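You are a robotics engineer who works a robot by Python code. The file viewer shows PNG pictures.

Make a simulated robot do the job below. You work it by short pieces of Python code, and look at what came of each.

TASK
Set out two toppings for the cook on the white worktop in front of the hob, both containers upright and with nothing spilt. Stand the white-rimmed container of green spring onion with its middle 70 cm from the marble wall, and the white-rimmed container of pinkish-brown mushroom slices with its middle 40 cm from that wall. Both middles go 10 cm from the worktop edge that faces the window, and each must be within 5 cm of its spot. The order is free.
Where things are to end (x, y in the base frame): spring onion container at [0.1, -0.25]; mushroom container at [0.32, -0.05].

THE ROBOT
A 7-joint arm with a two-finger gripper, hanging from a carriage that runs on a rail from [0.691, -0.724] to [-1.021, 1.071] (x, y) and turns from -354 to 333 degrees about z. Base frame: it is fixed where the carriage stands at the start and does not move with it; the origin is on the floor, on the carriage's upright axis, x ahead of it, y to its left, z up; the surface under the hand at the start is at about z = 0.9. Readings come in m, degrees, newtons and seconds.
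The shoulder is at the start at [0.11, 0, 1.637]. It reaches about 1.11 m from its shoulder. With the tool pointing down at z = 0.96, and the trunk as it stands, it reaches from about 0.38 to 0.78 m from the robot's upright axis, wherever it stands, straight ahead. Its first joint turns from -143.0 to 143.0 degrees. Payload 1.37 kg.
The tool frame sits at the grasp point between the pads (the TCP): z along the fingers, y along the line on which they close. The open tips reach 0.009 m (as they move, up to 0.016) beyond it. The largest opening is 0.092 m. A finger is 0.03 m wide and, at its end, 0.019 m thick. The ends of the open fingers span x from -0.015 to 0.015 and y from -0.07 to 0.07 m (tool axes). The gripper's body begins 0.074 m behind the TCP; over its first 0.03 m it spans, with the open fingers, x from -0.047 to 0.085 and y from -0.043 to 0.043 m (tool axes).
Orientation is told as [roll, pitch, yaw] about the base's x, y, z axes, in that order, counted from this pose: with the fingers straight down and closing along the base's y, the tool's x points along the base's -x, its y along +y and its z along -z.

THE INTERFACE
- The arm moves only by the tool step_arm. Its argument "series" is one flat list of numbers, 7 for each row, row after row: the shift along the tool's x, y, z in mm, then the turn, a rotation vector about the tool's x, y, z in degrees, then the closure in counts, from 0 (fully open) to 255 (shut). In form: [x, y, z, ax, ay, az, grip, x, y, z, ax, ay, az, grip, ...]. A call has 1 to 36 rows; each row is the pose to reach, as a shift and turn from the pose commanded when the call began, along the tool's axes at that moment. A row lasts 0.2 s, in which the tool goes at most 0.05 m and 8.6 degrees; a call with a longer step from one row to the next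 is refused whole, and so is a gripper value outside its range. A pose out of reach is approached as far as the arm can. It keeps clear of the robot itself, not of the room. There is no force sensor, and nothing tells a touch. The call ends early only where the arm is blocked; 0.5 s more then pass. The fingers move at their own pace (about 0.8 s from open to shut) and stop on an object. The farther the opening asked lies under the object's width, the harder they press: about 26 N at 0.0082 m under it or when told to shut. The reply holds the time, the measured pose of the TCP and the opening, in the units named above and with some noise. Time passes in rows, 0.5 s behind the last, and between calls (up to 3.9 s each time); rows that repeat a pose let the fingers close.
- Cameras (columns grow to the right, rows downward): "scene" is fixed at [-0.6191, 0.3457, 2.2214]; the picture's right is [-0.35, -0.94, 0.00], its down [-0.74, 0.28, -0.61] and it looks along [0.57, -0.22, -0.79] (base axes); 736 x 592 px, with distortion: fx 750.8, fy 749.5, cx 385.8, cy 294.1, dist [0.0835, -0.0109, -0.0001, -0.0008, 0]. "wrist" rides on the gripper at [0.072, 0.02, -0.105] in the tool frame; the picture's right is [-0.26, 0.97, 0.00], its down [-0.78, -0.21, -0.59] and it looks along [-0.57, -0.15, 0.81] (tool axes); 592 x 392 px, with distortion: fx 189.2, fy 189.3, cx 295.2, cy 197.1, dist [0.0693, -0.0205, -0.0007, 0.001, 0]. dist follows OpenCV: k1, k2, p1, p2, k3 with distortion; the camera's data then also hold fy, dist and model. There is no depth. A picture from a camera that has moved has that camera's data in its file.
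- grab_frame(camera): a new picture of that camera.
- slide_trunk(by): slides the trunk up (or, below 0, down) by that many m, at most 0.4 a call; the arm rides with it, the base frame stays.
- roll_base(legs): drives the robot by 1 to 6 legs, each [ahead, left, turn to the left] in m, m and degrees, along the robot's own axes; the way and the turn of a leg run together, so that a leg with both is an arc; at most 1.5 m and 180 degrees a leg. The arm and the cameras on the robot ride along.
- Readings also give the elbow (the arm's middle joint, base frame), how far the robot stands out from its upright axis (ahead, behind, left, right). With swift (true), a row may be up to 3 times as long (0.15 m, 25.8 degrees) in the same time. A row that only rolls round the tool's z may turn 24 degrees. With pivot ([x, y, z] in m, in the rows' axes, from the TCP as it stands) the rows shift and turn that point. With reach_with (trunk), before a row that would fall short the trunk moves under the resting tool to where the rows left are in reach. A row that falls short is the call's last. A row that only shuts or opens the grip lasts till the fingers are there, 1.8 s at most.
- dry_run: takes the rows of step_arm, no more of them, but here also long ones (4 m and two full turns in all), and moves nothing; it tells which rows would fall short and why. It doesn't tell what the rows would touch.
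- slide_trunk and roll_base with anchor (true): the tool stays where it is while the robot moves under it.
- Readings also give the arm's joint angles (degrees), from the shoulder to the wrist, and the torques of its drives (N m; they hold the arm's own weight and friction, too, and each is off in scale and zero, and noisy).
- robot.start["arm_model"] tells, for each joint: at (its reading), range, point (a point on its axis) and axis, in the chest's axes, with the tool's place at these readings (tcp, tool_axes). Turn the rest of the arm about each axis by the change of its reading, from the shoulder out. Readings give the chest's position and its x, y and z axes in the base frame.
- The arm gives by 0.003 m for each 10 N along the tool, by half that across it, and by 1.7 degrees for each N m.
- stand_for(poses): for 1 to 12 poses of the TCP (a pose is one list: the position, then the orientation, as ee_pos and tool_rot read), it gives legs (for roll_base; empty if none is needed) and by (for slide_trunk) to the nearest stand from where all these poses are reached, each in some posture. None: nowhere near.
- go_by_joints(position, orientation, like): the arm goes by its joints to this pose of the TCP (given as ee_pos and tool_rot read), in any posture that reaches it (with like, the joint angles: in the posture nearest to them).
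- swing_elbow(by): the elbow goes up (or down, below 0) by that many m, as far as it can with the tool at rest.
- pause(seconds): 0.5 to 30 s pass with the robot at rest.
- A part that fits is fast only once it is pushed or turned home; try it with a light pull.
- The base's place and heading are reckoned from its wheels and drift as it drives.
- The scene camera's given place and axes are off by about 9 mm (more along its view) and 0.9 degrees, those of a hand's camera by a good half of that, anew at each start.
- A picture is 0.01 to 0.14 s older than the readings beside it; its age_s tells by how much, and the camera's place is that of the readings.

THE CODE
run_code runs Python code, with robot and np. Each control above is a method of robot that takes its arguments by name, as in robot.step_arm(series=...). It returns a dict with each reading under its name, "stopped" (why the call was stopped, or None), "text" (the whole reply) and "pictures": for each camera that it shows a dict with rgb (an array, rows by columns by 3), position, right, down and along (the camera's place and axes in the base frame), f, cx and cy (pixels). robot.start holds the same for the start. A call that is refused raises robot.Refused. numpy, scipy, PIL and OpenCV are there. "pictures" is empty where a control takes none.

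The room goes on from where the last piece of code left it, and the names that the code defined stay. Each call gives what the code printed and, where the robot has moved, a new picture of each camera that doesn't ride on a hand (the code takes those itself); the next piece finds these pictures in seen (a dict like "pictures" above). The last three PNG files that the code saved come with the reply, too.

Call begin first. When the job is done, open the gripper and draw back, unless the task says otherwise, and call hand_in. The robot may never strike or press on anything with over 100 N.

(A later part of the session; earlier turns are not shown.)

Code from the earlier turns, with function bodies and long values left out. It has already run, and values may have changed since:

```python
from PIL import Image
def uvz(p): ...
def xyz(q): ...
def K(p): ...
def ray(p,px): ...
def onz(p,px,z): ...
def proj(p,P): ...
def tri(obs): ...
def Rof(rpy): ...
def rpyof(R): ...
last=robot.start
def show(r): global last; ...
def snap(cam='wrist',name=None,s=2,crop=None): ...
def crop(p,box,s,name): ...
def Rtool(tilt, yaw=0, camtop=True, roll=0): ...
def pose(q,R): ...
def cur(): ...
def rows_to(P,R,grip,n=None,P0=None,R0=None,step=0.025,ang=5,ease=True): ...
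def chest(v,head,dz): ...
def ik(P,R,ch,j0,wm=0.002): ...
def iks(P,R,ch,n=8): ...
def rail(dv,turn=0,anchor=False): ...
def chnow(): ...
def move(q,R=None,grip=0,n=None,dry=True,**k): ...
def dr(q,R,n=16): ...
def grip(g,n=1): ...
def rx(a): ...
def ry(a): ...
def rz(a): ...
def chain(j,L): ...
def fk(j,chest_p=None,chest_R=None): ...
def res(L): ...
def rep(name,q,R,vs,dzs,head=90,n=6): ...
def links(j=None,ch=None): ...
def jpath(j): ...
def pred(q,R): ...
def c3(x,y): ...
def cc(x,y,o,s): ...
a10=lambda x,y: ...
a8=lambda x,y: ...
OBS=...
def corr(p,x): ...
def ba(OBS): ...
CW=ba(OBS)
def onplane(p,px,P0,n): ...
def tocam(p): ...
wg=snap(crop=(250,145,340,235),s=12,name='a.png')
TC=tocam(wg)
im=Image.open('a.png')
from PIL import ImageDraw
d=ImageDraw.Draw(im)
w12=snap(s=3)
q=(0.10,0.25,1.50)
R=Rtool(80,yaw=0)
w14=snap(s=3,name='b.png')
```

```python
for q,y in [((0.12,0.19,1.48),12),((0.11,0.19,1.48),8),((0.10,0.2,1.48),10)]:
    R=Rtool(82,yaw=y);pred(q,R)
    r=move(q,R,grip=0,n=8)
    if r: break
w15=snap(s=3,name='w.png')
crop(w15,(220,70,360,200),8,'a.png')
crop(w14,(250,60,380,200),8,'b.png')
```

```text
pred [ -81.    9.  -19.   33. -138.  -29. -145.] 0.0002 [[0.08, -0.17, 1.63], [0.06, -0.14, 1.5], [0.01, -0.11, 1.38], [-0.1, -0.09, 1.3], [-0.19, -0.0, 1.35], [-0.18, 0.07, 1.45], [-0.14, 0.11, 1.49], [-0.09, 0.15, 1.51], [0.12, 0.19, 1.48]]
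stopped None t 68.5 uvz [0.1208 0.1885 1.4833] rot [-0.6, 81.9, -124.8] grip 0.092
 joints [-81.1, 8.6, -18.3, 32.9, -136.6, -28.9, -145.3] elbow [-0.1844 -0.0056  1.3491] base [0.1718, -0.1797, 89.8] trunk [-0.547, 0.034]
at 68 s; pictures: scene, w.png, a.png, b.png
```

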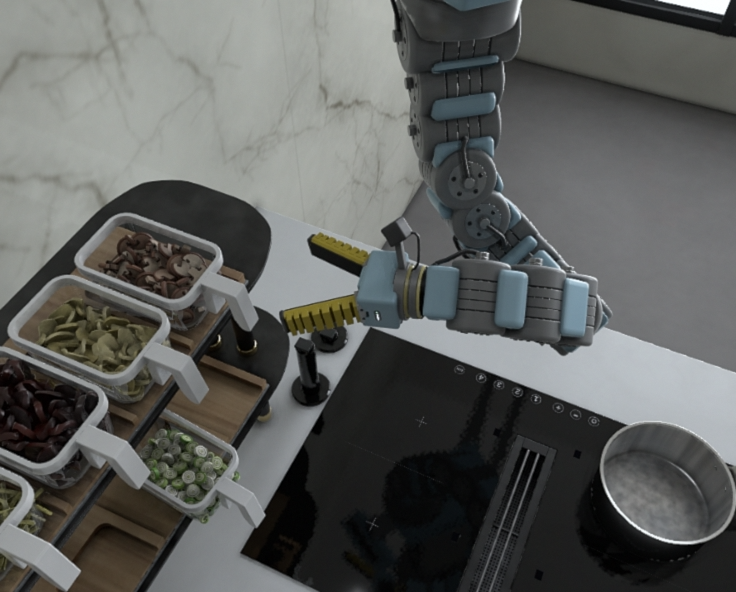

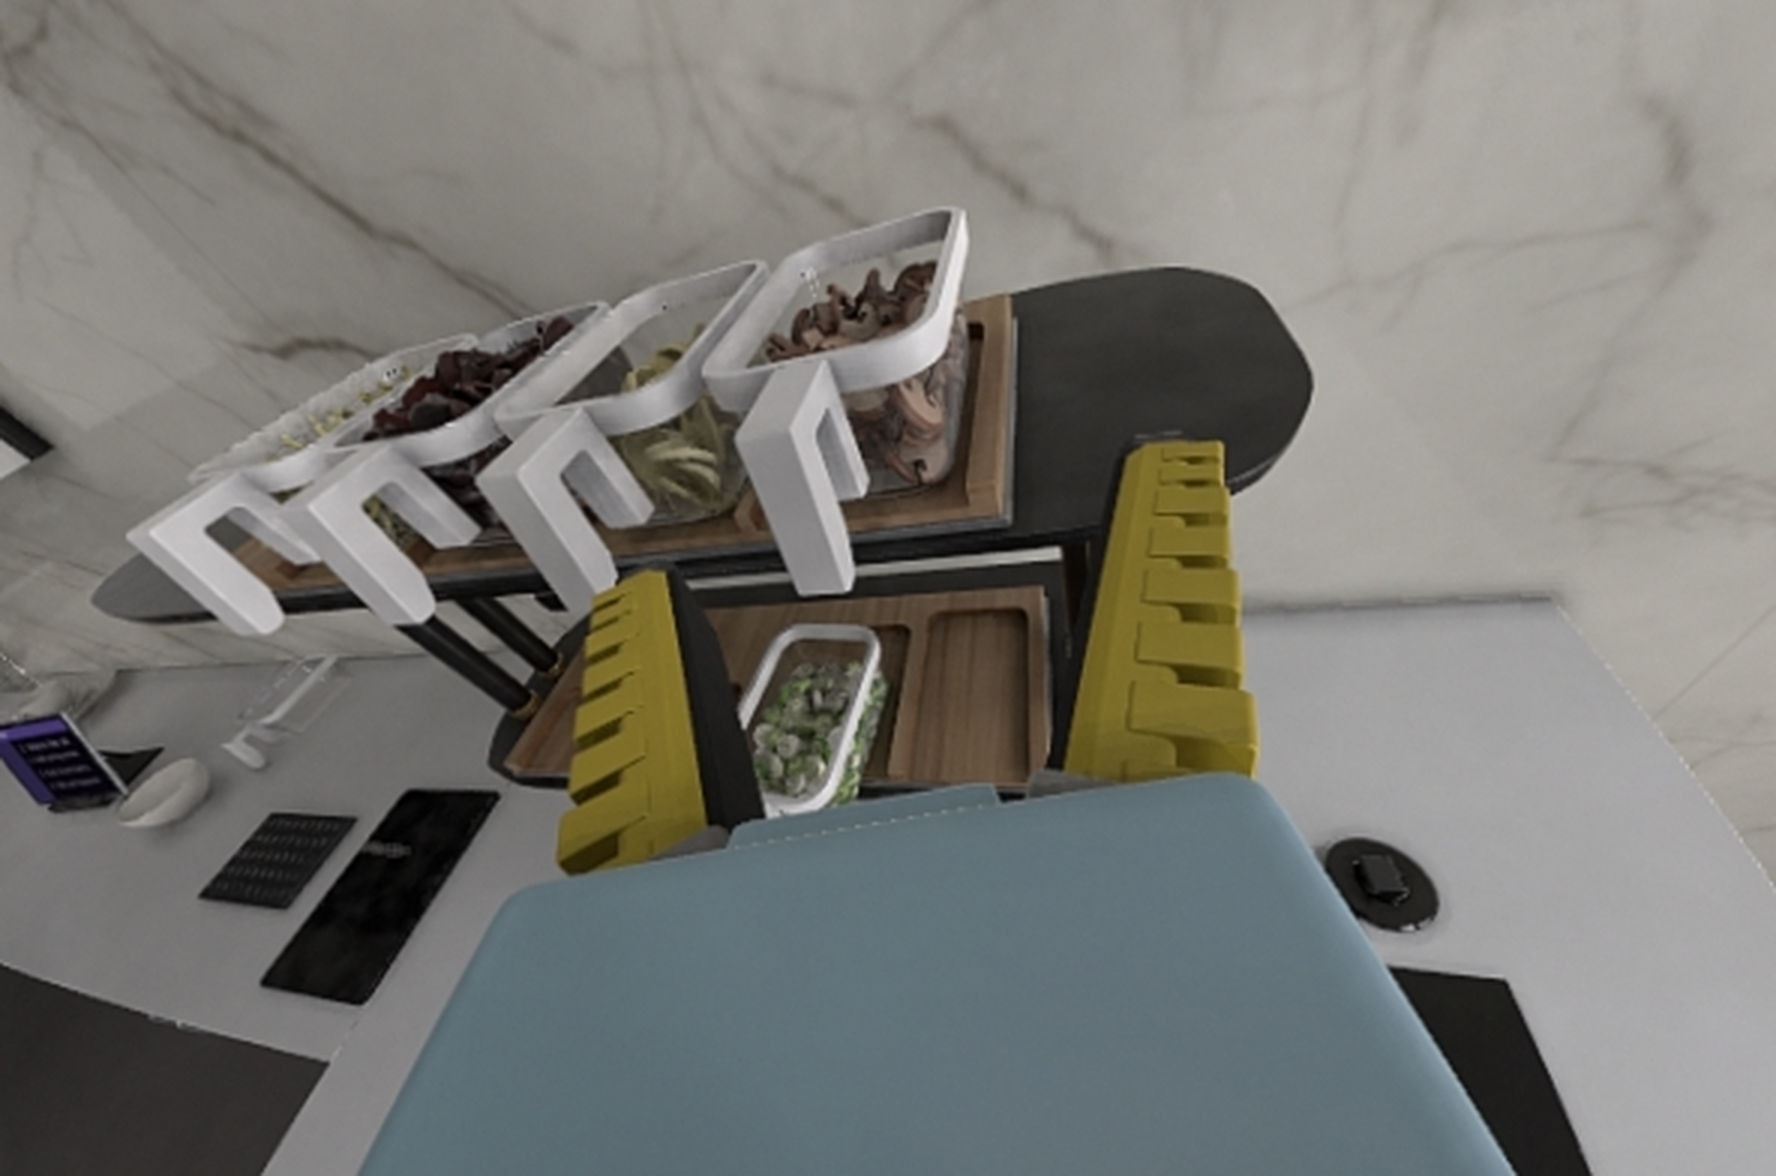

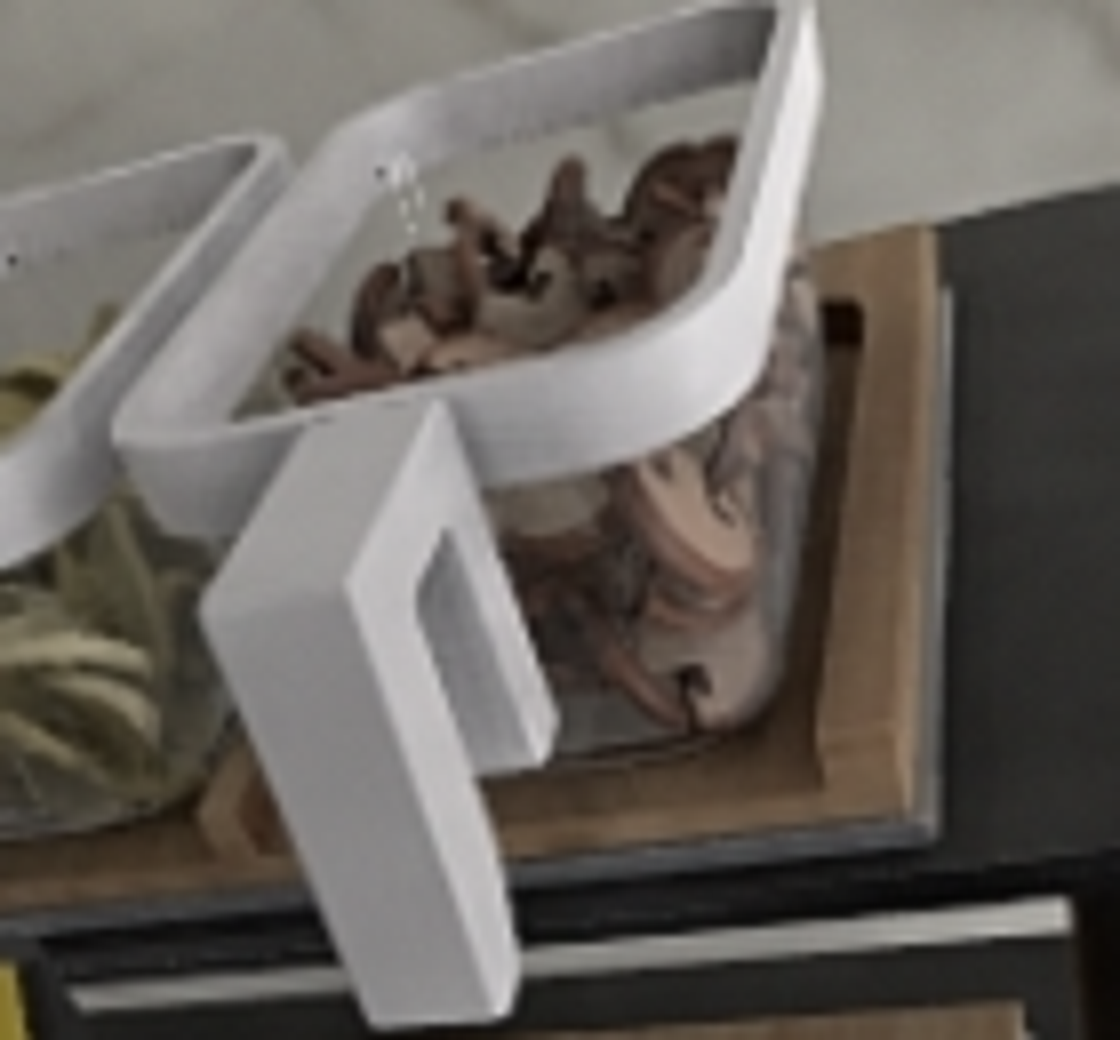

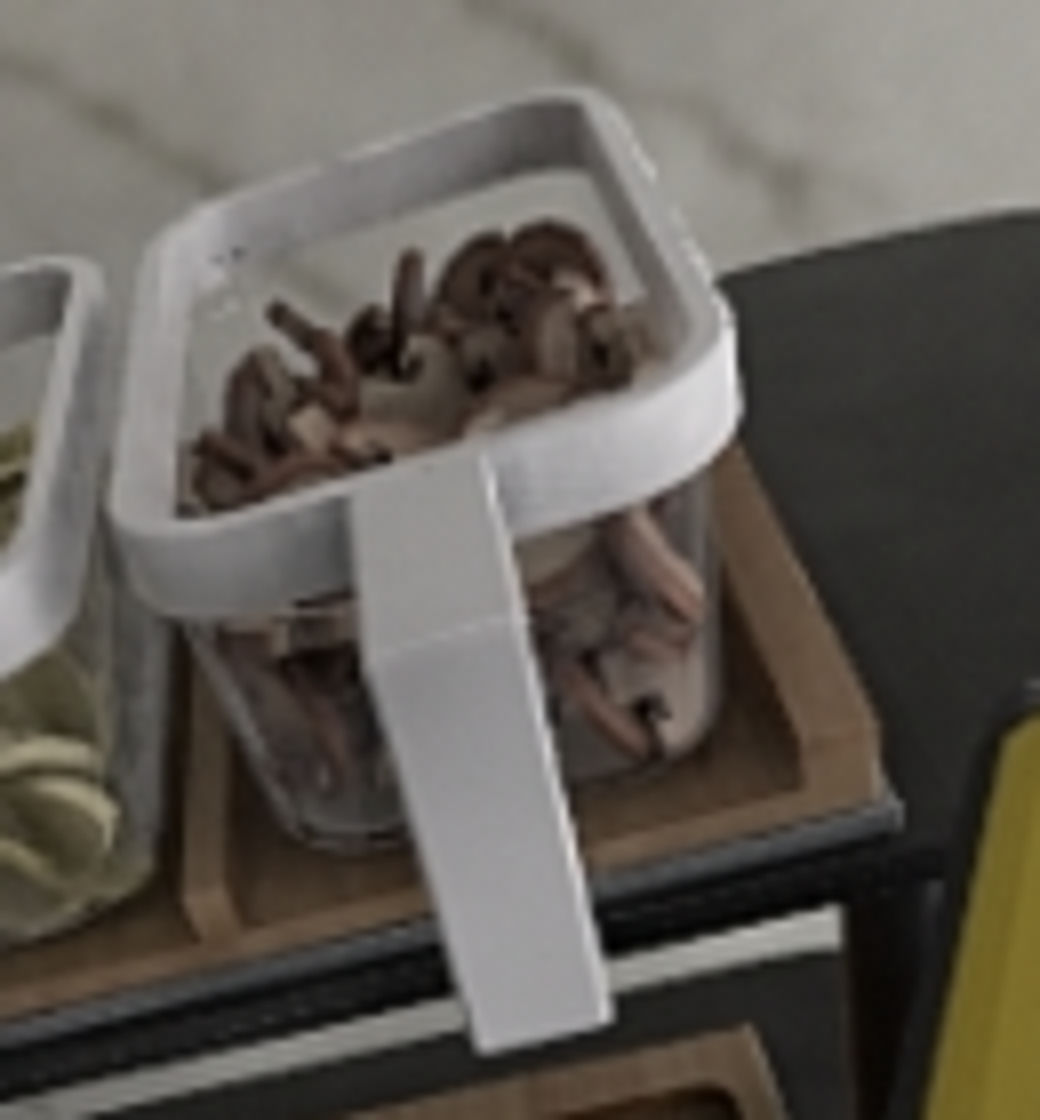

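```python
a15=lambda x,y:cc(x,y,(220,70),8)
a14=lambda x,y:cc(x,y,(250,60),8)
OBS.update({
'mA':[(w12,c3(1061,321)),(w14,a14(523,617)),(w15,a15(350,587))],
'mB':[(w12,c3(1012,327)),(w14,a14(366,660)),(w15,a15(200,612))],
'mC':[(w12,c3(1087,276)),(w14,a14(487,455)),(w15,a15(441,400))],
'mC2':[(w12,c3(1040,283)),(w14,a14(350,497)),(w15,a15(308,428))],
'mD':[(w12,c3(1066,475)),(w14,a14(612,1020)),(w15,a15(500,1018))],
'mE':[(w12,c3(1022,476)),(w14,a14(478,1055)),(w15,a15(370,1030))],
'mTrayF':[(w14,a14(886,795)),(w15,a15(908,808))],
'mTrayB':[(w12,c3(1229,253)),(w15,a15(936,225))],
'hobNW':[(w12,c3(1668,1042)),(w14,c3(1467,837)),(w15,c3(1508,979))],
'corner':[(w14,c3(1424,518)),(w15,c3(1558,599))],
})
OBS['A'].append((w12,c3(890,741)));OBS['C'].append((w12,c3(918,692)))
OBS['t1']+=[(w12,c3(472,794)),(w14,c3(211,1163)),(w15,c3(261,985))]
OBS['t3']+=[(w14,c3(466,885)),(w15,c3(500,792))]
OBS['k1']+=[(w12,c3(431,723)),(w14,c3(103,1082)),(w15,c3(198,897))]
OBS['k2']+=[(w12,c3(547,680)),(w14,c3(288,952)),(w15,c3(357,817))]
OBS['ctr']+=[(w12,c3(517,862)),(w15,c3(329,1062))]
OBS['cab']+=[(w12,c3(375,357)),(w15,c3(53,447))]
OBS['trayBR']+=[(w14,c3(1031,565)),(w15,c3(1042,587))]
CW=ba(OBS)
```

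```text
cam [-0.0032  0.007  -0.007 ] [-0.6604 -0.1922  0.206 ] rms 0.40831900998008236
A [0.1253 0.3699 1.2137] [0.1366 0.3714 1.2161]
B [0.1266 0.3895 1.214 ] [0.1357 0.3902 1.2173]
C [0.171  0.3635 1.2142] [0.1835 0.3655 1.2168]
D [0.1179 0.3763 1.1446] [0.1262 0.3756 1.149 ]
E [0.1147 0.3891 1.1496] [0.1237 0.3892 1.1543]
F [0.1594 0.364  1.1591] [0.1687 0.3656 1.1627]
trayFR [0.2293 0.176  1.1516] [0.2296 0.181  1.1606]
trayBR [0.4206 0.1776 1.1525] [0.4362 0.175  1.1563]
t1 [0.0318 1.2126 0.8948] [0.0491 1.1894 0.9072]
t2 [0.0333 1.0211 0.8945] [0.0489 1.0108 0.9035]
t3 [0.2994 1.0239 0.893 ] [0.3093 1.0042 0.908 ]
t4 [0.3026 1.2238 0.8905] [0.3148 1.2129 0.9023]
k1 [0.116  1.4703 0.901 ] [0.1315 1.4376 0.9156]
k2 [0.2494 1.276  0.8975] [0.2633 1.257  0.91  ]
hobSW [0.2139 0.3802 0.8617] [0.2156 0.3745 0.8882]
ctr [-0.0234  1.0191  0.8912] [-0.0051  1.0046  0.9012]
cab [0.588  1.6579 1.4289] [0.5935 1.6402 1.4366]
mA [0.1766 0.232  1.4885] [0.1824 0.2287 1.4925]
mB [0.1766 0.2524 1.4886] [0.1832 0.2486 1.4922]
mC [0.2231 0.2316 1.4887] [0.2277 0.2281 1.4931]
mC2 [0.2232 0.2524 1.4887] [0.2285 0.2484 1.4928]
mD [0.1653 0.2316 1.4252] [0.172  0.2281 1.431 ]
mE [0.1651 0.2524 1.4248] [0.1723 0.2483 1.4302]
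mTrayF [0.2171 0.1768 1.4136] [0.222  0.1735 1.4206]
mTrayB [0.4489 0.1785 1.4147] [0.4729 0.177  1.4159]
hobNW [ 0.1938 -0.1495  0.9064] [ 0.2043 -0.1432  0.9292]
corner [ 0.6088 -0.3778  0.8781] [ 0.5816 -0.3434  0.9364]
at 68 s; pictures: none, as the robot has not moved
```

```python
j0=np.array([-65,10,-15,22,-115,-32,-110.])
for name,q,R,vs in [('mplace',(0.085,-0.257,0.956),Rtool(80),(-0.65,-0.72,-0.8)),('mplace20',(0.09,-0.297,0.956),Rtool(80,yaw=20),(-0.75,-0.82,-0.9)),('oplace',(-0.215,-0.257,0.956),Rtool(80),(-0.6,-0.68,-0.75)),('oplace20',(-0.21,-0.297,0.956),Rtool(80,yaw=20),(-0.7,-0.78,-0.85))]:
  for v in vs:
    for dz in (0.0,-0.12,-0.25):
        ch=chest(v,90,dz);j,e=ik(xyz(q),R,ch,j0)
        print(name,v,dz,np.round(j),round(e,3),links(j,ch)[4:8])
```

```text
mplace -0.65 0.0 [ -44.    2.  -22.   12. -116.  -38.  -59.] 0.0 [[-0.13, -0.45, 1.11], [-0.19, -0.35, 1.06], [-0.18, -0.29, 1.02], [-0.13, -0.26, 0.99]]
mplace -0.65 -0.12 [ -59.    1.  -25.   20. -127.  -37.  -83.] 0.0 [[-0.15, -0.48, 1.03], [-0.2, -0.36, 1.02], [-0.18, -0.3, 1.01], [-0.13, -0.26, 0.99]]
mplace -0.65 -0.25 [ -72.    3.  -24.   26. -137.  -37. -106.] 0.0 [[-0.17, -0.47, 0.94], [-0.2, -0.36, 0.98], [-0.18, -0.3, 0.99], [-0.13, -0.26, 0.99]]
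mplace -0.72 0.0 [ -46.    7.  -18.    8. -101.  -39.  -56.] 0.001 [[-0.11, -0.44, 1.12], [-0.18, -0.35, 1.06], [-0.17, -0.29, 1.03], [-0.13, -0.26, 0.99]]
mplace -0.72 -0.12 [ -52.    4.  -22.   17. -121.  -38.  -82.] 0.0 [[-0.14, -0.48, 1.03], [-0.19, -0.36, 1.02], [-0.18, -0.3, 1.01], [-0.13, -0.26, 0.99]]
mplace -0.72 -0.25 [ -63.    6.  -23.   22. -131.  -37. -105.] 0.0 [[-0.16, -0.48, 0.94], [-0.2, -0.36, 0.98], [-0.18, -0.3, 0.99], [-0.13, -0.26, 0.99]]
mplace -0.8 0.0 [-73.  17.  -2.  -0. -62. -36. -41.] 0.005 [[-0.13, -0.41, 1.17], [-0.19, -0.33, 1.08], [-0.17, -0.28, 1.03], [-0.13, -0.26, 0.99]]
mplace -0.8 -0.12 [ -43.    9.  -22.   11. -113.  -39.  -75.] 0.007 [[-0.12, -0.47, 1.05], [-0.19, -0.36, 1.03], [-0.18, -0.3, 1.01], [-0.13, -0.26, 0.99]]
mplace -0.8 -0.25 [ -55.   10.  -20.   18. -122.  -38. -101.] 0.0 [[-0.15, -0.48, 0.95], [-0.2, -0.36, 0.99], [-0.18, -0.3, 0.99], [-0.13, -0.26, 0.99]]
mplace20 -0.75 0.0 [ -56.    1.  -17.   16. -115.  -31.  -69.] 0.0 [[-0.1, -0.59, 1.09], [-0.16, -0.48, 1.04], [-0.15, -0.42, 1.02], [-0.11, -0.37, 0.99]]
mplace20 -0.75 -0.12 [ -67.   -0.  -20.   23. -120.  -30.  -92.] 0.0 [[-0.12, -0.61, 1.0], [-0.16, -0.49, 1.01], [-0.15, -0.42, 1.0], [-0.11, -0.37, 0.99]]
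mplace20 -0.75 -0.25 [ -78.    2.  -21.   29. -126.  -30. -114.] 0.0 [[-0.14, -0.6, 0.92], [-0.17, -0.48, 0.97], [-0.15, -0.42, 0.99], [-0.11, -0.37, 0.99]]
mplace20 -0.82 0.0 [ -54.    5.  -14.   13. -107.  -32.  -68.] 0.0 [[-0.09, -0.58, 1.09], [-0.15, -0.48, 1.04], [-0.15, -0.42, 1.02], [-0.11, -0.37, 0.99]]
mplace20 -0.82 -0.12 [ -60.    3.  -18.   20. -115.  -30.  -91.] 0.0 [[-0.11, -0.61, 1.0], [-0.16, -0.49, 1.01], [-0.15, -0.42, 1.0], [-0.11, -0.37, 0.99]]
mplace20 -0.82 -0.25 [ -68.    4.  -19.   26. -120.  -30. -113.] 0.0 [[-0.14, -0.6, 0.92], [-0.17, -0.48, 0.97], [-0.15, -0.42, 0.99], [-0.11, -0.37, 0.99]]
mplace20 -0.9 0.0 [-64.  11.  -6.   8. -87. -32. -62.] 0.0 [[-0.09, -0.57, 1.11], [-0.15, -0.48, 1.05], [-0.15, -0.42, 1.02], [-0.11, -0.37, 0.99]]
mplace20 -0.9 -0.12 [ -54.    7.  -15.   16. -108.  -31.  -88.] 0.0 [[-0.11, -0.61, 1.02], [-0.16, -0.49, 1.01], [-0.15, -0.42, 1.0], [-0.11, -0.37, 0.99]]
mplace20 -0.9 -0.25 [ -59.    8.  -18.   22. -114.  -30. -110.] 0.0 [[-0.13, -0.6, 0.93], [-0.17, -0.48, 0.98], [-0.15, -0.42, 0.99], [-0.11, -0.37, 0.99]]
oplace -0.6 0.0 [ -48.    3.  -35.    6. -114.  -39.  -42.] 1.098 [[-0.22, -0.46, 1.2], [-0.33, -0.4, 1.17], [-0.36, -0.36, 1.13], [-0.34, -0.32, 1.07]]
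oplace -0.6 -0.12 [ -68.    3.  -36.   14. -129.  -39.  -64.] 1.13 [[-0.23, -0.51, 1.11], [-0.34, -0.44, 1.1], [-0.36, -0.39, 1.08], [-0.34, -0.33, 1.04]]
oplace -0.6 -0.25 [ -84.    5.  -36.   19. -144.  -39.  -86.] 1.185 [[-0.24, -0.54, 1.01], [-0.34, -0.47, 1.04], [-0.36, -0.4, 1.04], [-0.34, -0.34, 1.02]]
oplace -0.68 0.0 [-106.   21.   -1.   -1.  -36.  -39.  -30.] 0.616 [[-0.31, -0.41, 1.23], [-0.4, -0.36, 1.17], [-0.42, -0.32, 1.11], [-0.39, -0.3, 1.06]]
oplace -0.68 -0.12 [ -56.    5.  -36.   10. -126.  -39.  -64.] 1.11 [[-0.23, -0.52, 1.11], [-0.34, -0.45, 1.11], [-0.36, -0.4, 1.08], [-0.34, -0.34, 1.05]]
oplace -0.68 -0.25 [ -70.    7.  -36.   16. -140.  -39.  -85.] 1.119 [[-0.25, -0.55, 1.01], [-0.35, -0.48, 1.04], [-0.37, -0.41, 1.04], [-0.34, -0.35, 1.02]]
oplace -0.75 0.0 [-99.  20.  -2.   1. -44. -38. -37.] 0.796 [[-0.29, -0.45, 1.23], [-0.39, -0.39, 1.18], [-0.4, -0.35, 1.12], [-0.37, -0.32, 1.07]]
oplace -0.75 -0.12 [ -67.   10.  -26.   11. -105.  -39.  -68.] 1.113 [[-0.23, -0.53, 1.09], [-0.34, -0.46, 1.09], [-0.37, -0.4, 1.07], [-0.35, -0.35, 1.04]]
oplace -0.75 -0.25 [ -70.   10.  -30.   15. -127.  -39.  -88.] 1.115 [[-0.25, -0.56, 1.0], [-0.35, -0.48, 1.03], [-0.37, -0.42, 1.03], [-0.35, -0.36, 1.02]]
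oplace20 -0.7 0.0 [-112.   18.   -2.    0.  -47.  -39.  -36.] 0.254 [[-0.3, -0.49, 1.19], [-0.4, -0.46, 1.12], [-0.42, -0.42, 1.07], [-0.39, -0.38, 1.02]]
oplace20 -0.7 -0.12 [ -66.    5.  -32.   11. -128.  -39.  -70.] 0.572 [[-0.23, -0.58, 1.09], [-0.35, -0.52, 1.07], [-0.37, -0.47, 1.05], [-0.36, -0.41, 1.02]]
oplace20 -0.7 -0.25 [ -74.    6.  -36.   15. -143.  -39.  -88.] 0.523 [[-0.25, -0.6, 1.0], [-0.36, -0.53, 1.02], [-0.38, -0.47, 1.02], [-0.36, -0.41, 1.01]]
oplace20 -0.78 0.0 [-104.   18.   -3.    0.  -55.  -37.  -42.] 0.419 [[-0.29, -0.53, 1.2], [-0.39, -0.48, 1.13], [-0.4, -0.44, 1.08], [-0.38, -0.4, 1.04]]
oplace20 -0.78 -0.12 [ -76.   11.  -22.   11. -106.  -39.  -73.] 0.53 [[-0.24, -0.58, 1.07], [-0.35, -0.53, 1.06], [-0.38, -0.47, 1.04], [-0.36, -0.41, 1.01]]
oplace20 -0.78 -0.25 [ -76.   10.  -27.   14. -126.  -39.  -92.] 0.487 [[-0.26, -0.6, 0.99], [-0.36, -0.54, 1.01], [-0.39, -0.47, 1.01], [-0.37, -0.41, 1.0]]
oplace20 -0.85 0.0 [-99.  19.  -3.   0. -59. -34. -45.] 0.597 [[-0.27, -0.56, 1.21], [-0.37, -0.51, 1.14], [-0.39, -0.46, 1.09], [-0.36, -0.41, 1.05]]
oplace20 -0.85 -0.12 [-98.  22.  -3.  -0. -62. -39. -52.] 0.192 [[-0.3, -0.54, 1.14], [-0.41, -0.48, 1.09], [-0.42, -0.43, 1.05], [-0.39, -0.39, 1.01]]
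oplace20 -0.85 -0.25 [ -80.   14.  -18.   13. -109.  -39.  -92.] 0.462 [[-0.26, -0.6, 0.98], [-0.37, -0.53, 1.0], [-0.39, -0.47, 1.01], [-0.37, -0.41, 1.0]]
at 68 s; pictures: none, as the robot has not moved
```

```python
R=Rtool(80)
r=move((0.11,0.241,1.478),R,grip=115,n=8)
r=move((0.135,0.241,1.477),R,grip=115,n=5)
w16=snap(crop=(220,90,380,240),s=7,name='a.png')
s16=snap('scene',crop=(190,250,330,370),s=8,name='b.png')
```

```text
stopped None t 70.3 uvz [0.1098 0.2412 1.476 ] rot [1.1, 80.3, -135.7] grip 0.0512
 joints [-69.3, 12.1, -14.6, 26.0, -131.3, -35.8, -137.8] elbow [-0.164   0.0908  1.3529] base [0.1718, -0.1797, 89.8] trunk [-0.547, 0.034]
stopped None t 71.8 uvz [0.1355 0.2412 1.4765] rot [1.2, 80.2, -135.0] grip 0.0512
 joints [-67.3, 11.6, -15.1, 27.1, -130.3, -34.4, -139.5] elbow [-0.1549  0.0922  1.3506] base [0.1718, -0.1797, 89.8] trunk [-0.547, 0.034]
at 72 s; pictures: scene, a.png, b.png
```

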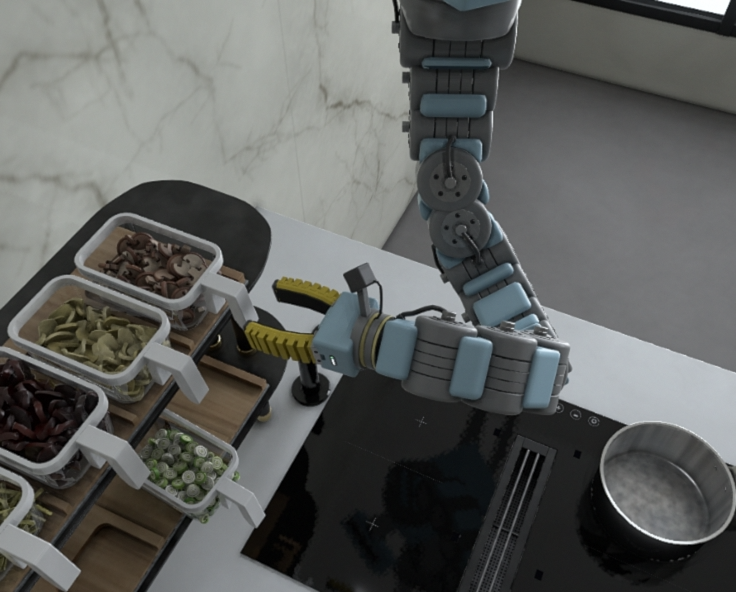

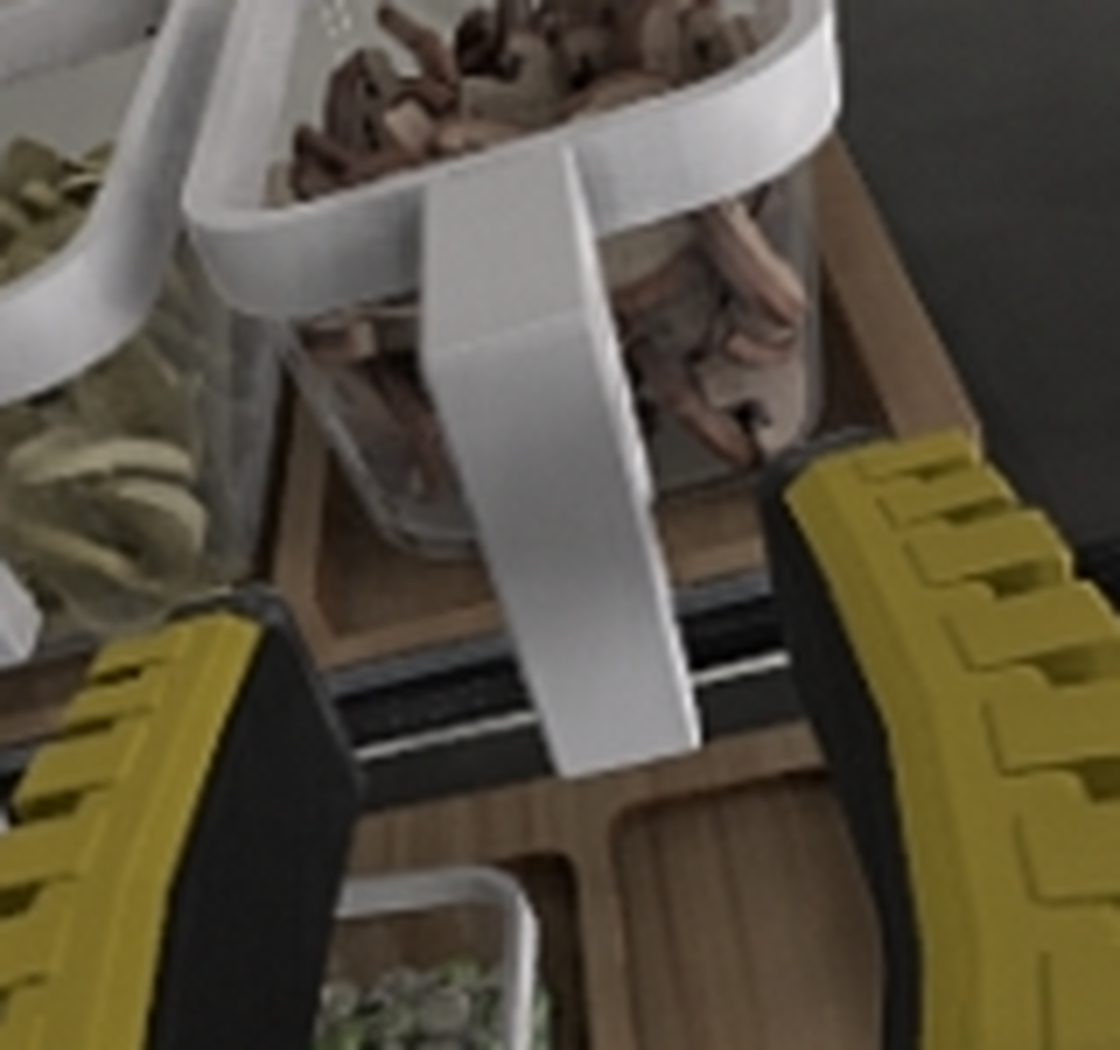

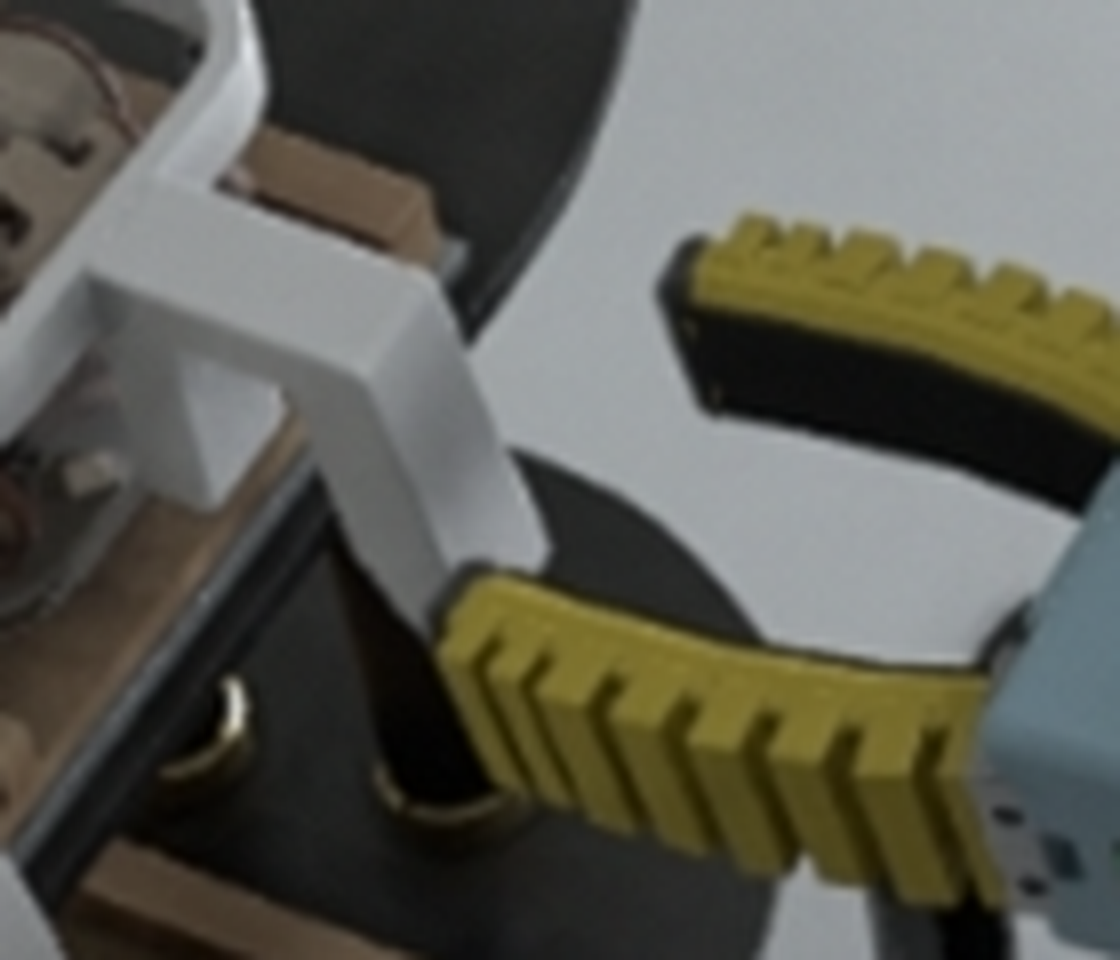

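```python
aw=lambda x,y:cc(x,y,(220,90),7); asn=lambda x,y:cc(x,y,(190,250),8)
P0,R0=cur()
for cw in (np.zeros(6),CW):
    c=corr(w16,cw)
    for n,a,b in [('A',(425,272),(585,313)),('B',(368,380),(425,365)),('C2',(88,268),(425,188)),('D',(553,550),(700,748)),('tipR',(692,298),(783,490)),('tipL',(492,575),(262,628))]:
        P,e=tri([(s16,asn(*a)),(c,aw(*b))]);print(n,uvz(P),R0.T@(P-P0),e)
OBS['mA'].append((w16,aw(585,313)));OBS['mB'].append((w16,aw(425,365)));OBS['mC'].append((w16,aw(568,145)));OBS['mD'].append((w16,aw(700,748)));OBS['mE'].append((w16,aw(562,778)))
```

```text
A [0.2038 0.2278 1.4839] [0.0189 0.0136 0.066 ] [array([0.1, 2. ]), array([ 1.4, -2.6])]
B [0.2002 0.2494 1.4843] [ 0.0187 -0.0079  0.0624] [array([0.2, 1.6]), array([ 0.9, -2.1])]
C2 [0.2511 0.2497 1.4851] [ 0.0281 -0.0081  0.1124] [array([0. , 1.4]), array([ 0.8, -1.6])]
D [0.191  0.2265 1.4155] [-0.0507  0.0147  0.065 ] [array([0.8, 1.9]), array([ 0.7, -2.4])]
tipR [0.1673 0.2098 1.4768] [0.0056 0.0315 0.0312] [array([0.2, 1.9]), array([ 1.6, -2.9])]
tipL [0.1647 0.2703 1.4784] [ 0.007  -0.029   0.0285] [array([1.1, 2.6]), array([ 1.2, -4.1])]
A [0.2026 0.2301 1.4813] [0.0161 0.0113 0.0652] [array([0.2, 4.9]), array([ 3.2, -6.2])]
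B [0.1978 0.2524 1.4828] [ 0.0169 -0.011   0.0603] [array([0.7, 4.8]), array([ 2.6, -6.2])]
C2 [0.2493 0.2527 1.4833] [ 0.0261 -0.0111  0.111 ] [array([0.1, 4.5]), array([ 2.3, -4.9])]
D [0.1874 0.2291 1.4131] [-0.0537  0.0121  0.0619] [array([2.3, 5.4]), array([ 1.9, -6.6])]
tipR [0.1667 0.211  1.4725] [0.0012 0.0303 0.0313] [array([0.5, 4.8]), array([ 3.8, -6.9])]
tipL [0.1603 0.274  1.4785] [ 0.0063 -0.0327  0.0241] [array([2.6, 6. ]), array([ 2.5, -9.4])]
at 72 s; pictures: none, as the robot has not moved
```

```python
def rel(d,g,n=5,rv=(0,0,0)):
    s=np.arange(1,n+1)/n;s=0.5*s+0.5*(0.5-0.5*np.cos(np.pi*s))
    rows=[float(x) for k in s for x in list(np.array(d)*1000*k)+list(np.array(rv)*k)+[g]]
    t=robot.dry_run(series=rows)['text']
    if not t.startswith('every row is in reach'): print('DRY',t);return None
    r=robot.step_arm(series=rows);show(r);return r
rel((0.002,0.001,0.041),115,n=8)
grip(160,2)
w17=snap(crop=(220,90,380,240),s=7,name='a.png')
s17=snap('scene',crop=(180,240,320,360),s=8,name='b.png')
```

```text
stopped None t 73.6 uvz [0.1758 0.2398 1.4723] rot [1.0, 80.1, -135.2] grip 0.0512
 joints [-63.5, 10.7, -15.5, 28.5, -128.1, -32.6, -141.0] elbow [-0.1324  0.0949  1.3463] base [0.1718, -0.1797, 89.8] trunk [-0.547, 0.034]
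stopped None t 74.4 uvz [0.1757 0.2398 1.4723] rot [-1.5, 79.9, -137.7] grip 0.0351
 joints [-63.6, 10.8, -15.5, 28.5, -128.0, -32.6, -140.8] elbow [-0.1321  0.0975  1.3498] base [0.1718, -0.1797, 89.8] trunk [-0.547, 0.034]
at 74 s; pictures: scene, a.png, b.png
```

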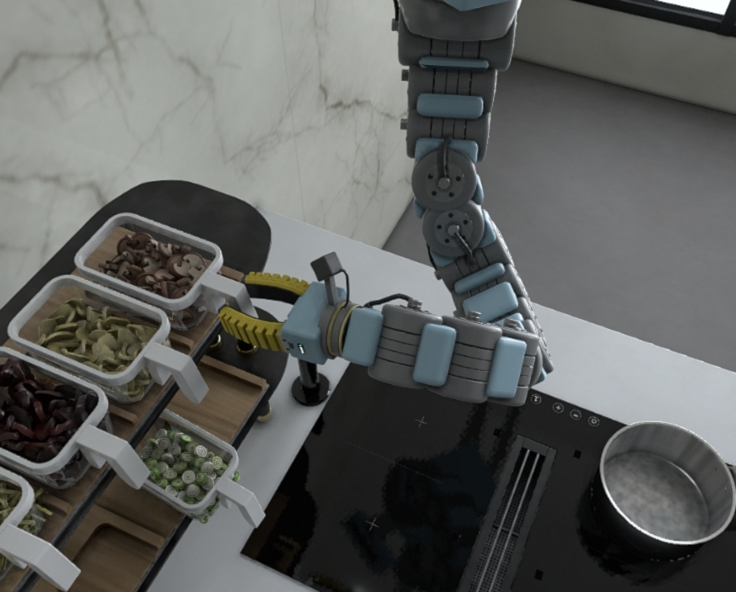

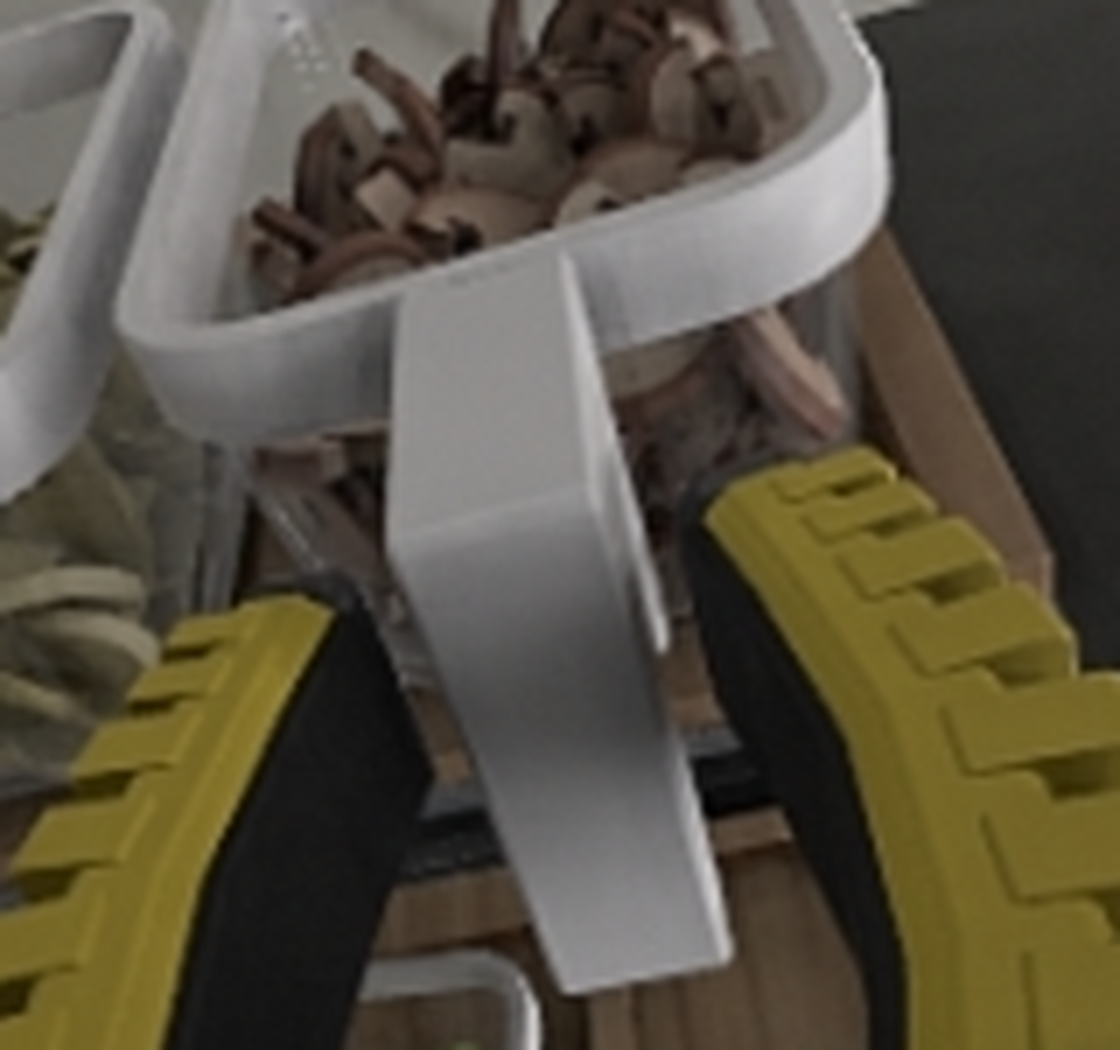

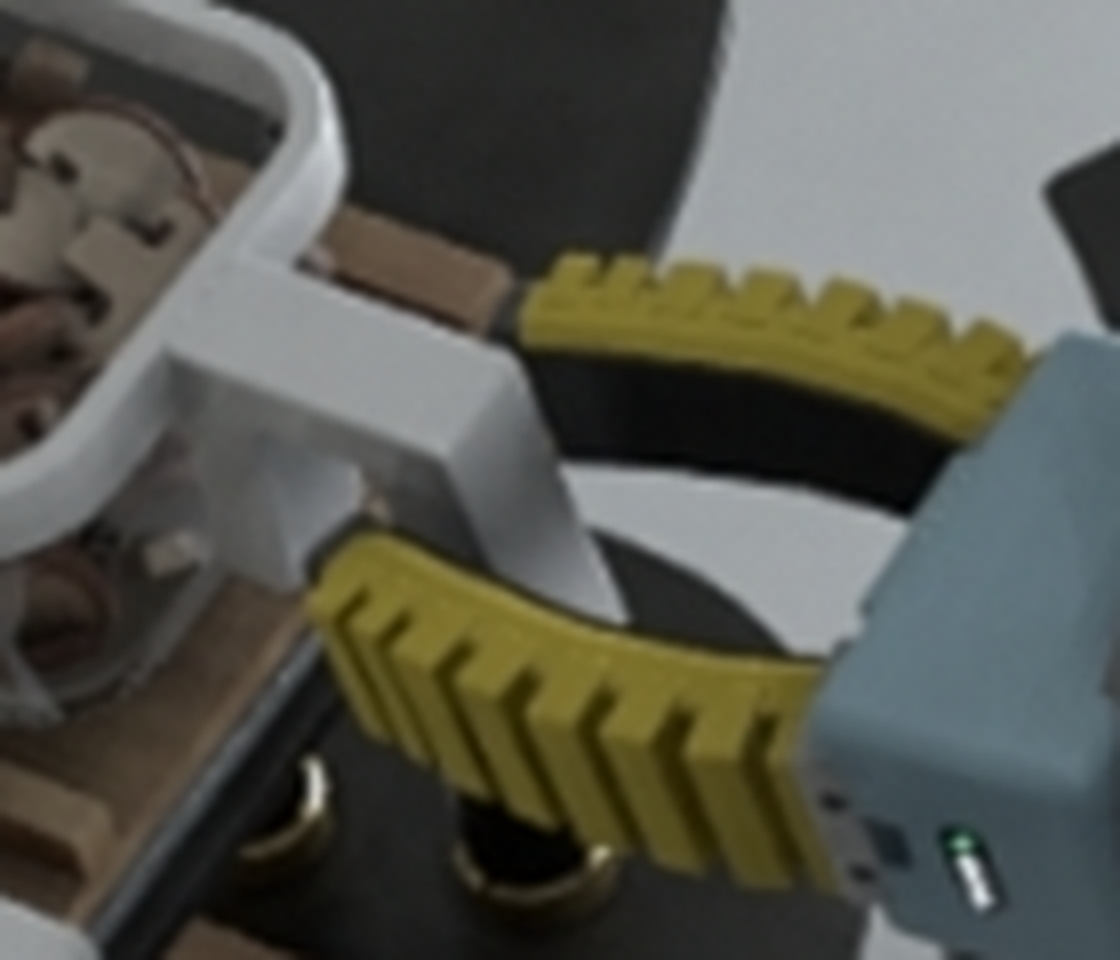

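```python
asn=lambda x,y:cc(x,y,(180,240),8)
P0,R0=cur()
for n,a,b in [('A',(505,352),(587,488)),('B',(448,460),(390,543)),('tipR',(522,342),(705,518)),('tipL',(378,530),(332,610))]:
    P,e=tri([(s17,asn(*a)),(w17,aw(*b))]);print(n,uvz(P),R0.T@(P-P0),e)
r=robot.step_arm(series=[x for g in (175,190,200,210,225,255,255) for x in (0,0,0,0,0,0,g)]);show(r);print(r['joint torques'])
w18=snap(crop=(220,90,380,240),s=7,name='a.png')
s18=snap('scene',crop=(180,240,320,360),s=8,name='b.png')
```

```text
A [0.2029 0.2283 1.482 ] [0.0143 0.0116 0.0251] [array([0.7, 3.4]), array([ 2.3, -5.7])]
B [0.1989 0.2501 1.4835] [ 0.0151 -0.0102  0.0209] [array([0.9, 2.8]), array([ 1.4, -4.7])]
tipR [0.2092 0.2172 1.4692] [0.0029 0.0228 0.0335] [array([0.6, 3. ]), array([ 2.1, -4.7])]
tipL [0.2057 0.2609 1.473 ] [ 0.0059 -0.021   0.0295] [array([1.5, 3.5]), array([ 1.4, -5.7])]
stopped None t 77.5 uvz [0.1745 0.2392 1.4715] rot [-1.3, 79.9, -137.5] grip 0.0116
 joints [-63.7, 10.8, -15.5, 28.5, -128.1, -32.6, -140.9] elbow [-0.1303  0.0972  1.3462] base [0.1718, -0.1797, 89.8] trunk [-0.547, 0.034]
[-2.29, 16.55, -0.47, 0.56, -1.48, 0.9, -0.18]
at 78 s; pictures: scene, a.png, b.png
```

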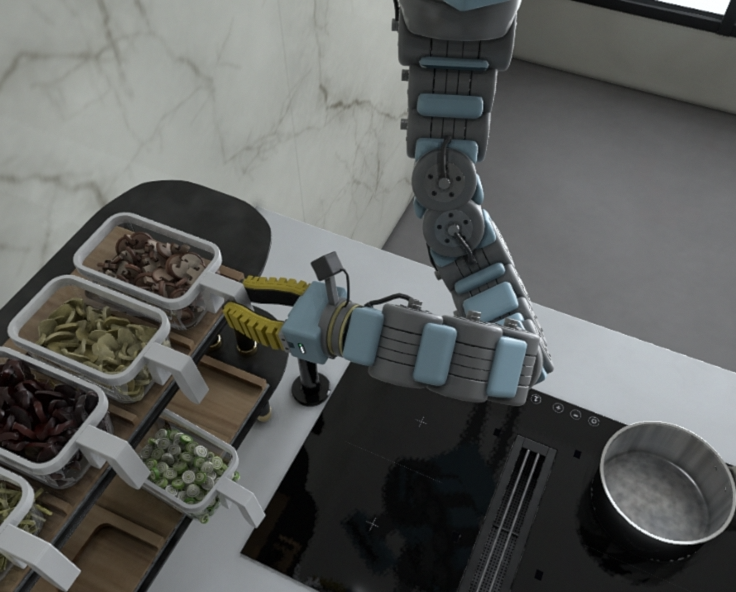

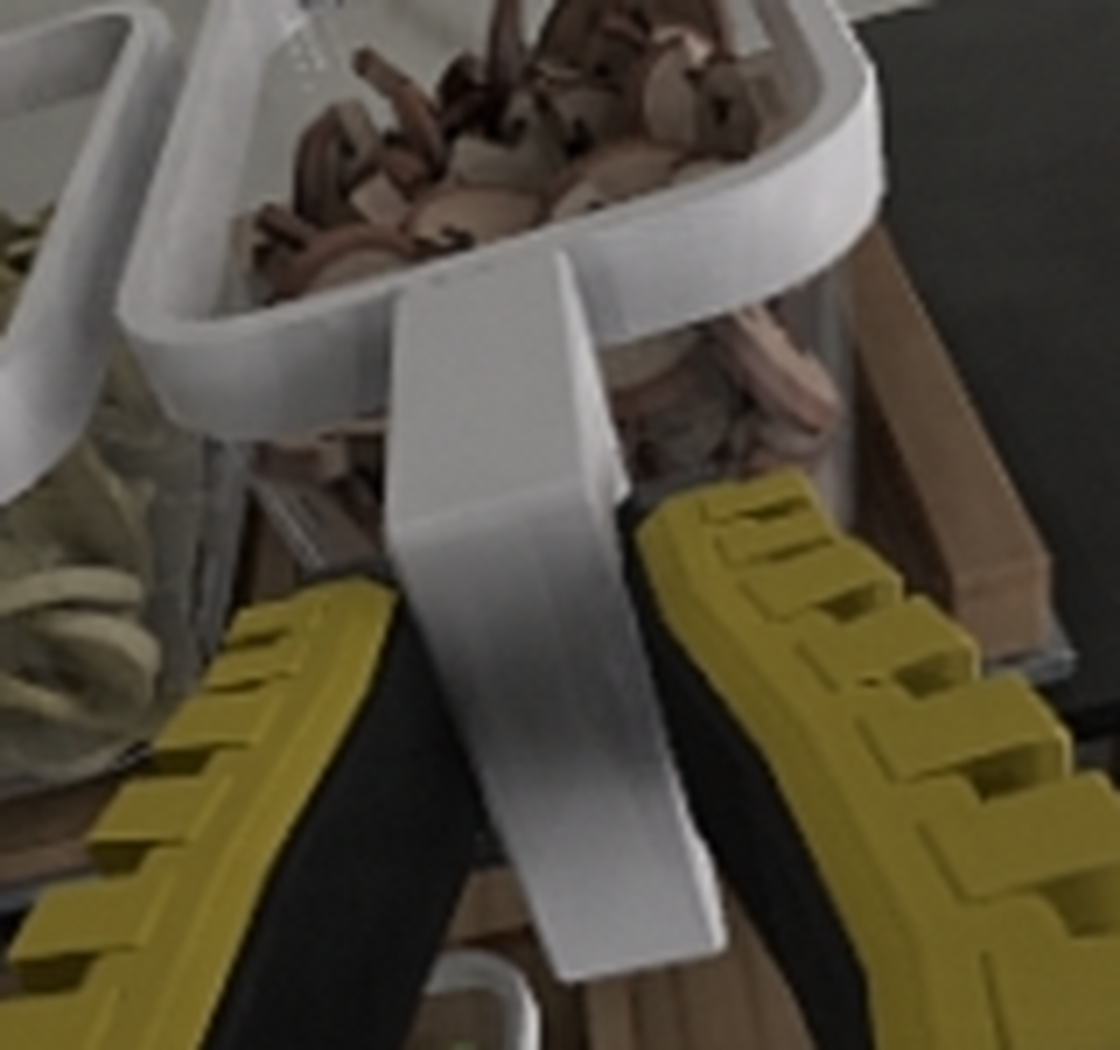

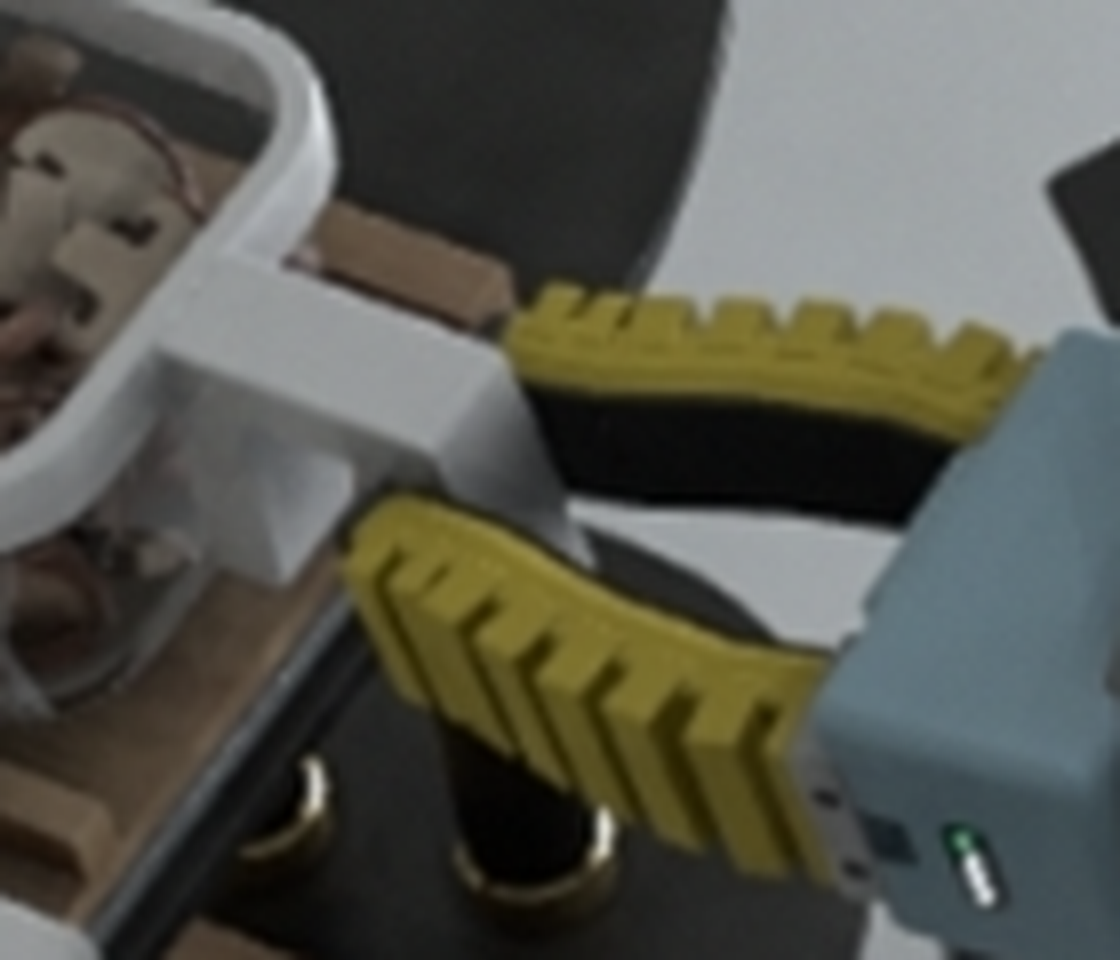

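```python
def relw(duvz,g=255,n=5,rvw=(0,0,0),**k):
    R0=cur()[1]
    return rel(R0.T@xyz(duvz),g,n,R0.T@xyz(rvw))
relw((0,0,0.010),n=6)
w19=snap(crop=(220,60,380,240),s=6,name='a.png')
Image.fromarray(np.hstack([np.array(Image.fromarray(p['rgb']).crop((220,60,380,240)).resize((800,900),Image.BICUBIC)) for p in (w18,w19)])).save('a.png')
s19=snap('scene',crop=(60,190,320,370),s=5,name='b.png');print(last['joint torques'])
```

```text
stopped None t 79.0 uvz [0.1743 0.2407 1.4809] rot [-0.1, 79.5, -136.3] grip 0.0116
 joints [-63.5, 11.2, -15.7, 28.5, -128.4, -32.5, -142.3] elbow [-0.1373  0.1009  1.358 ] base [0.1718, -0.1797, 89.8] trunk [-0.547, 0.034]
[-1.51, 16.6, 0.85, 0.18, -1.99, 2.27, -0.22]
at 79 s; pictures: scene, a.png, b.png
```

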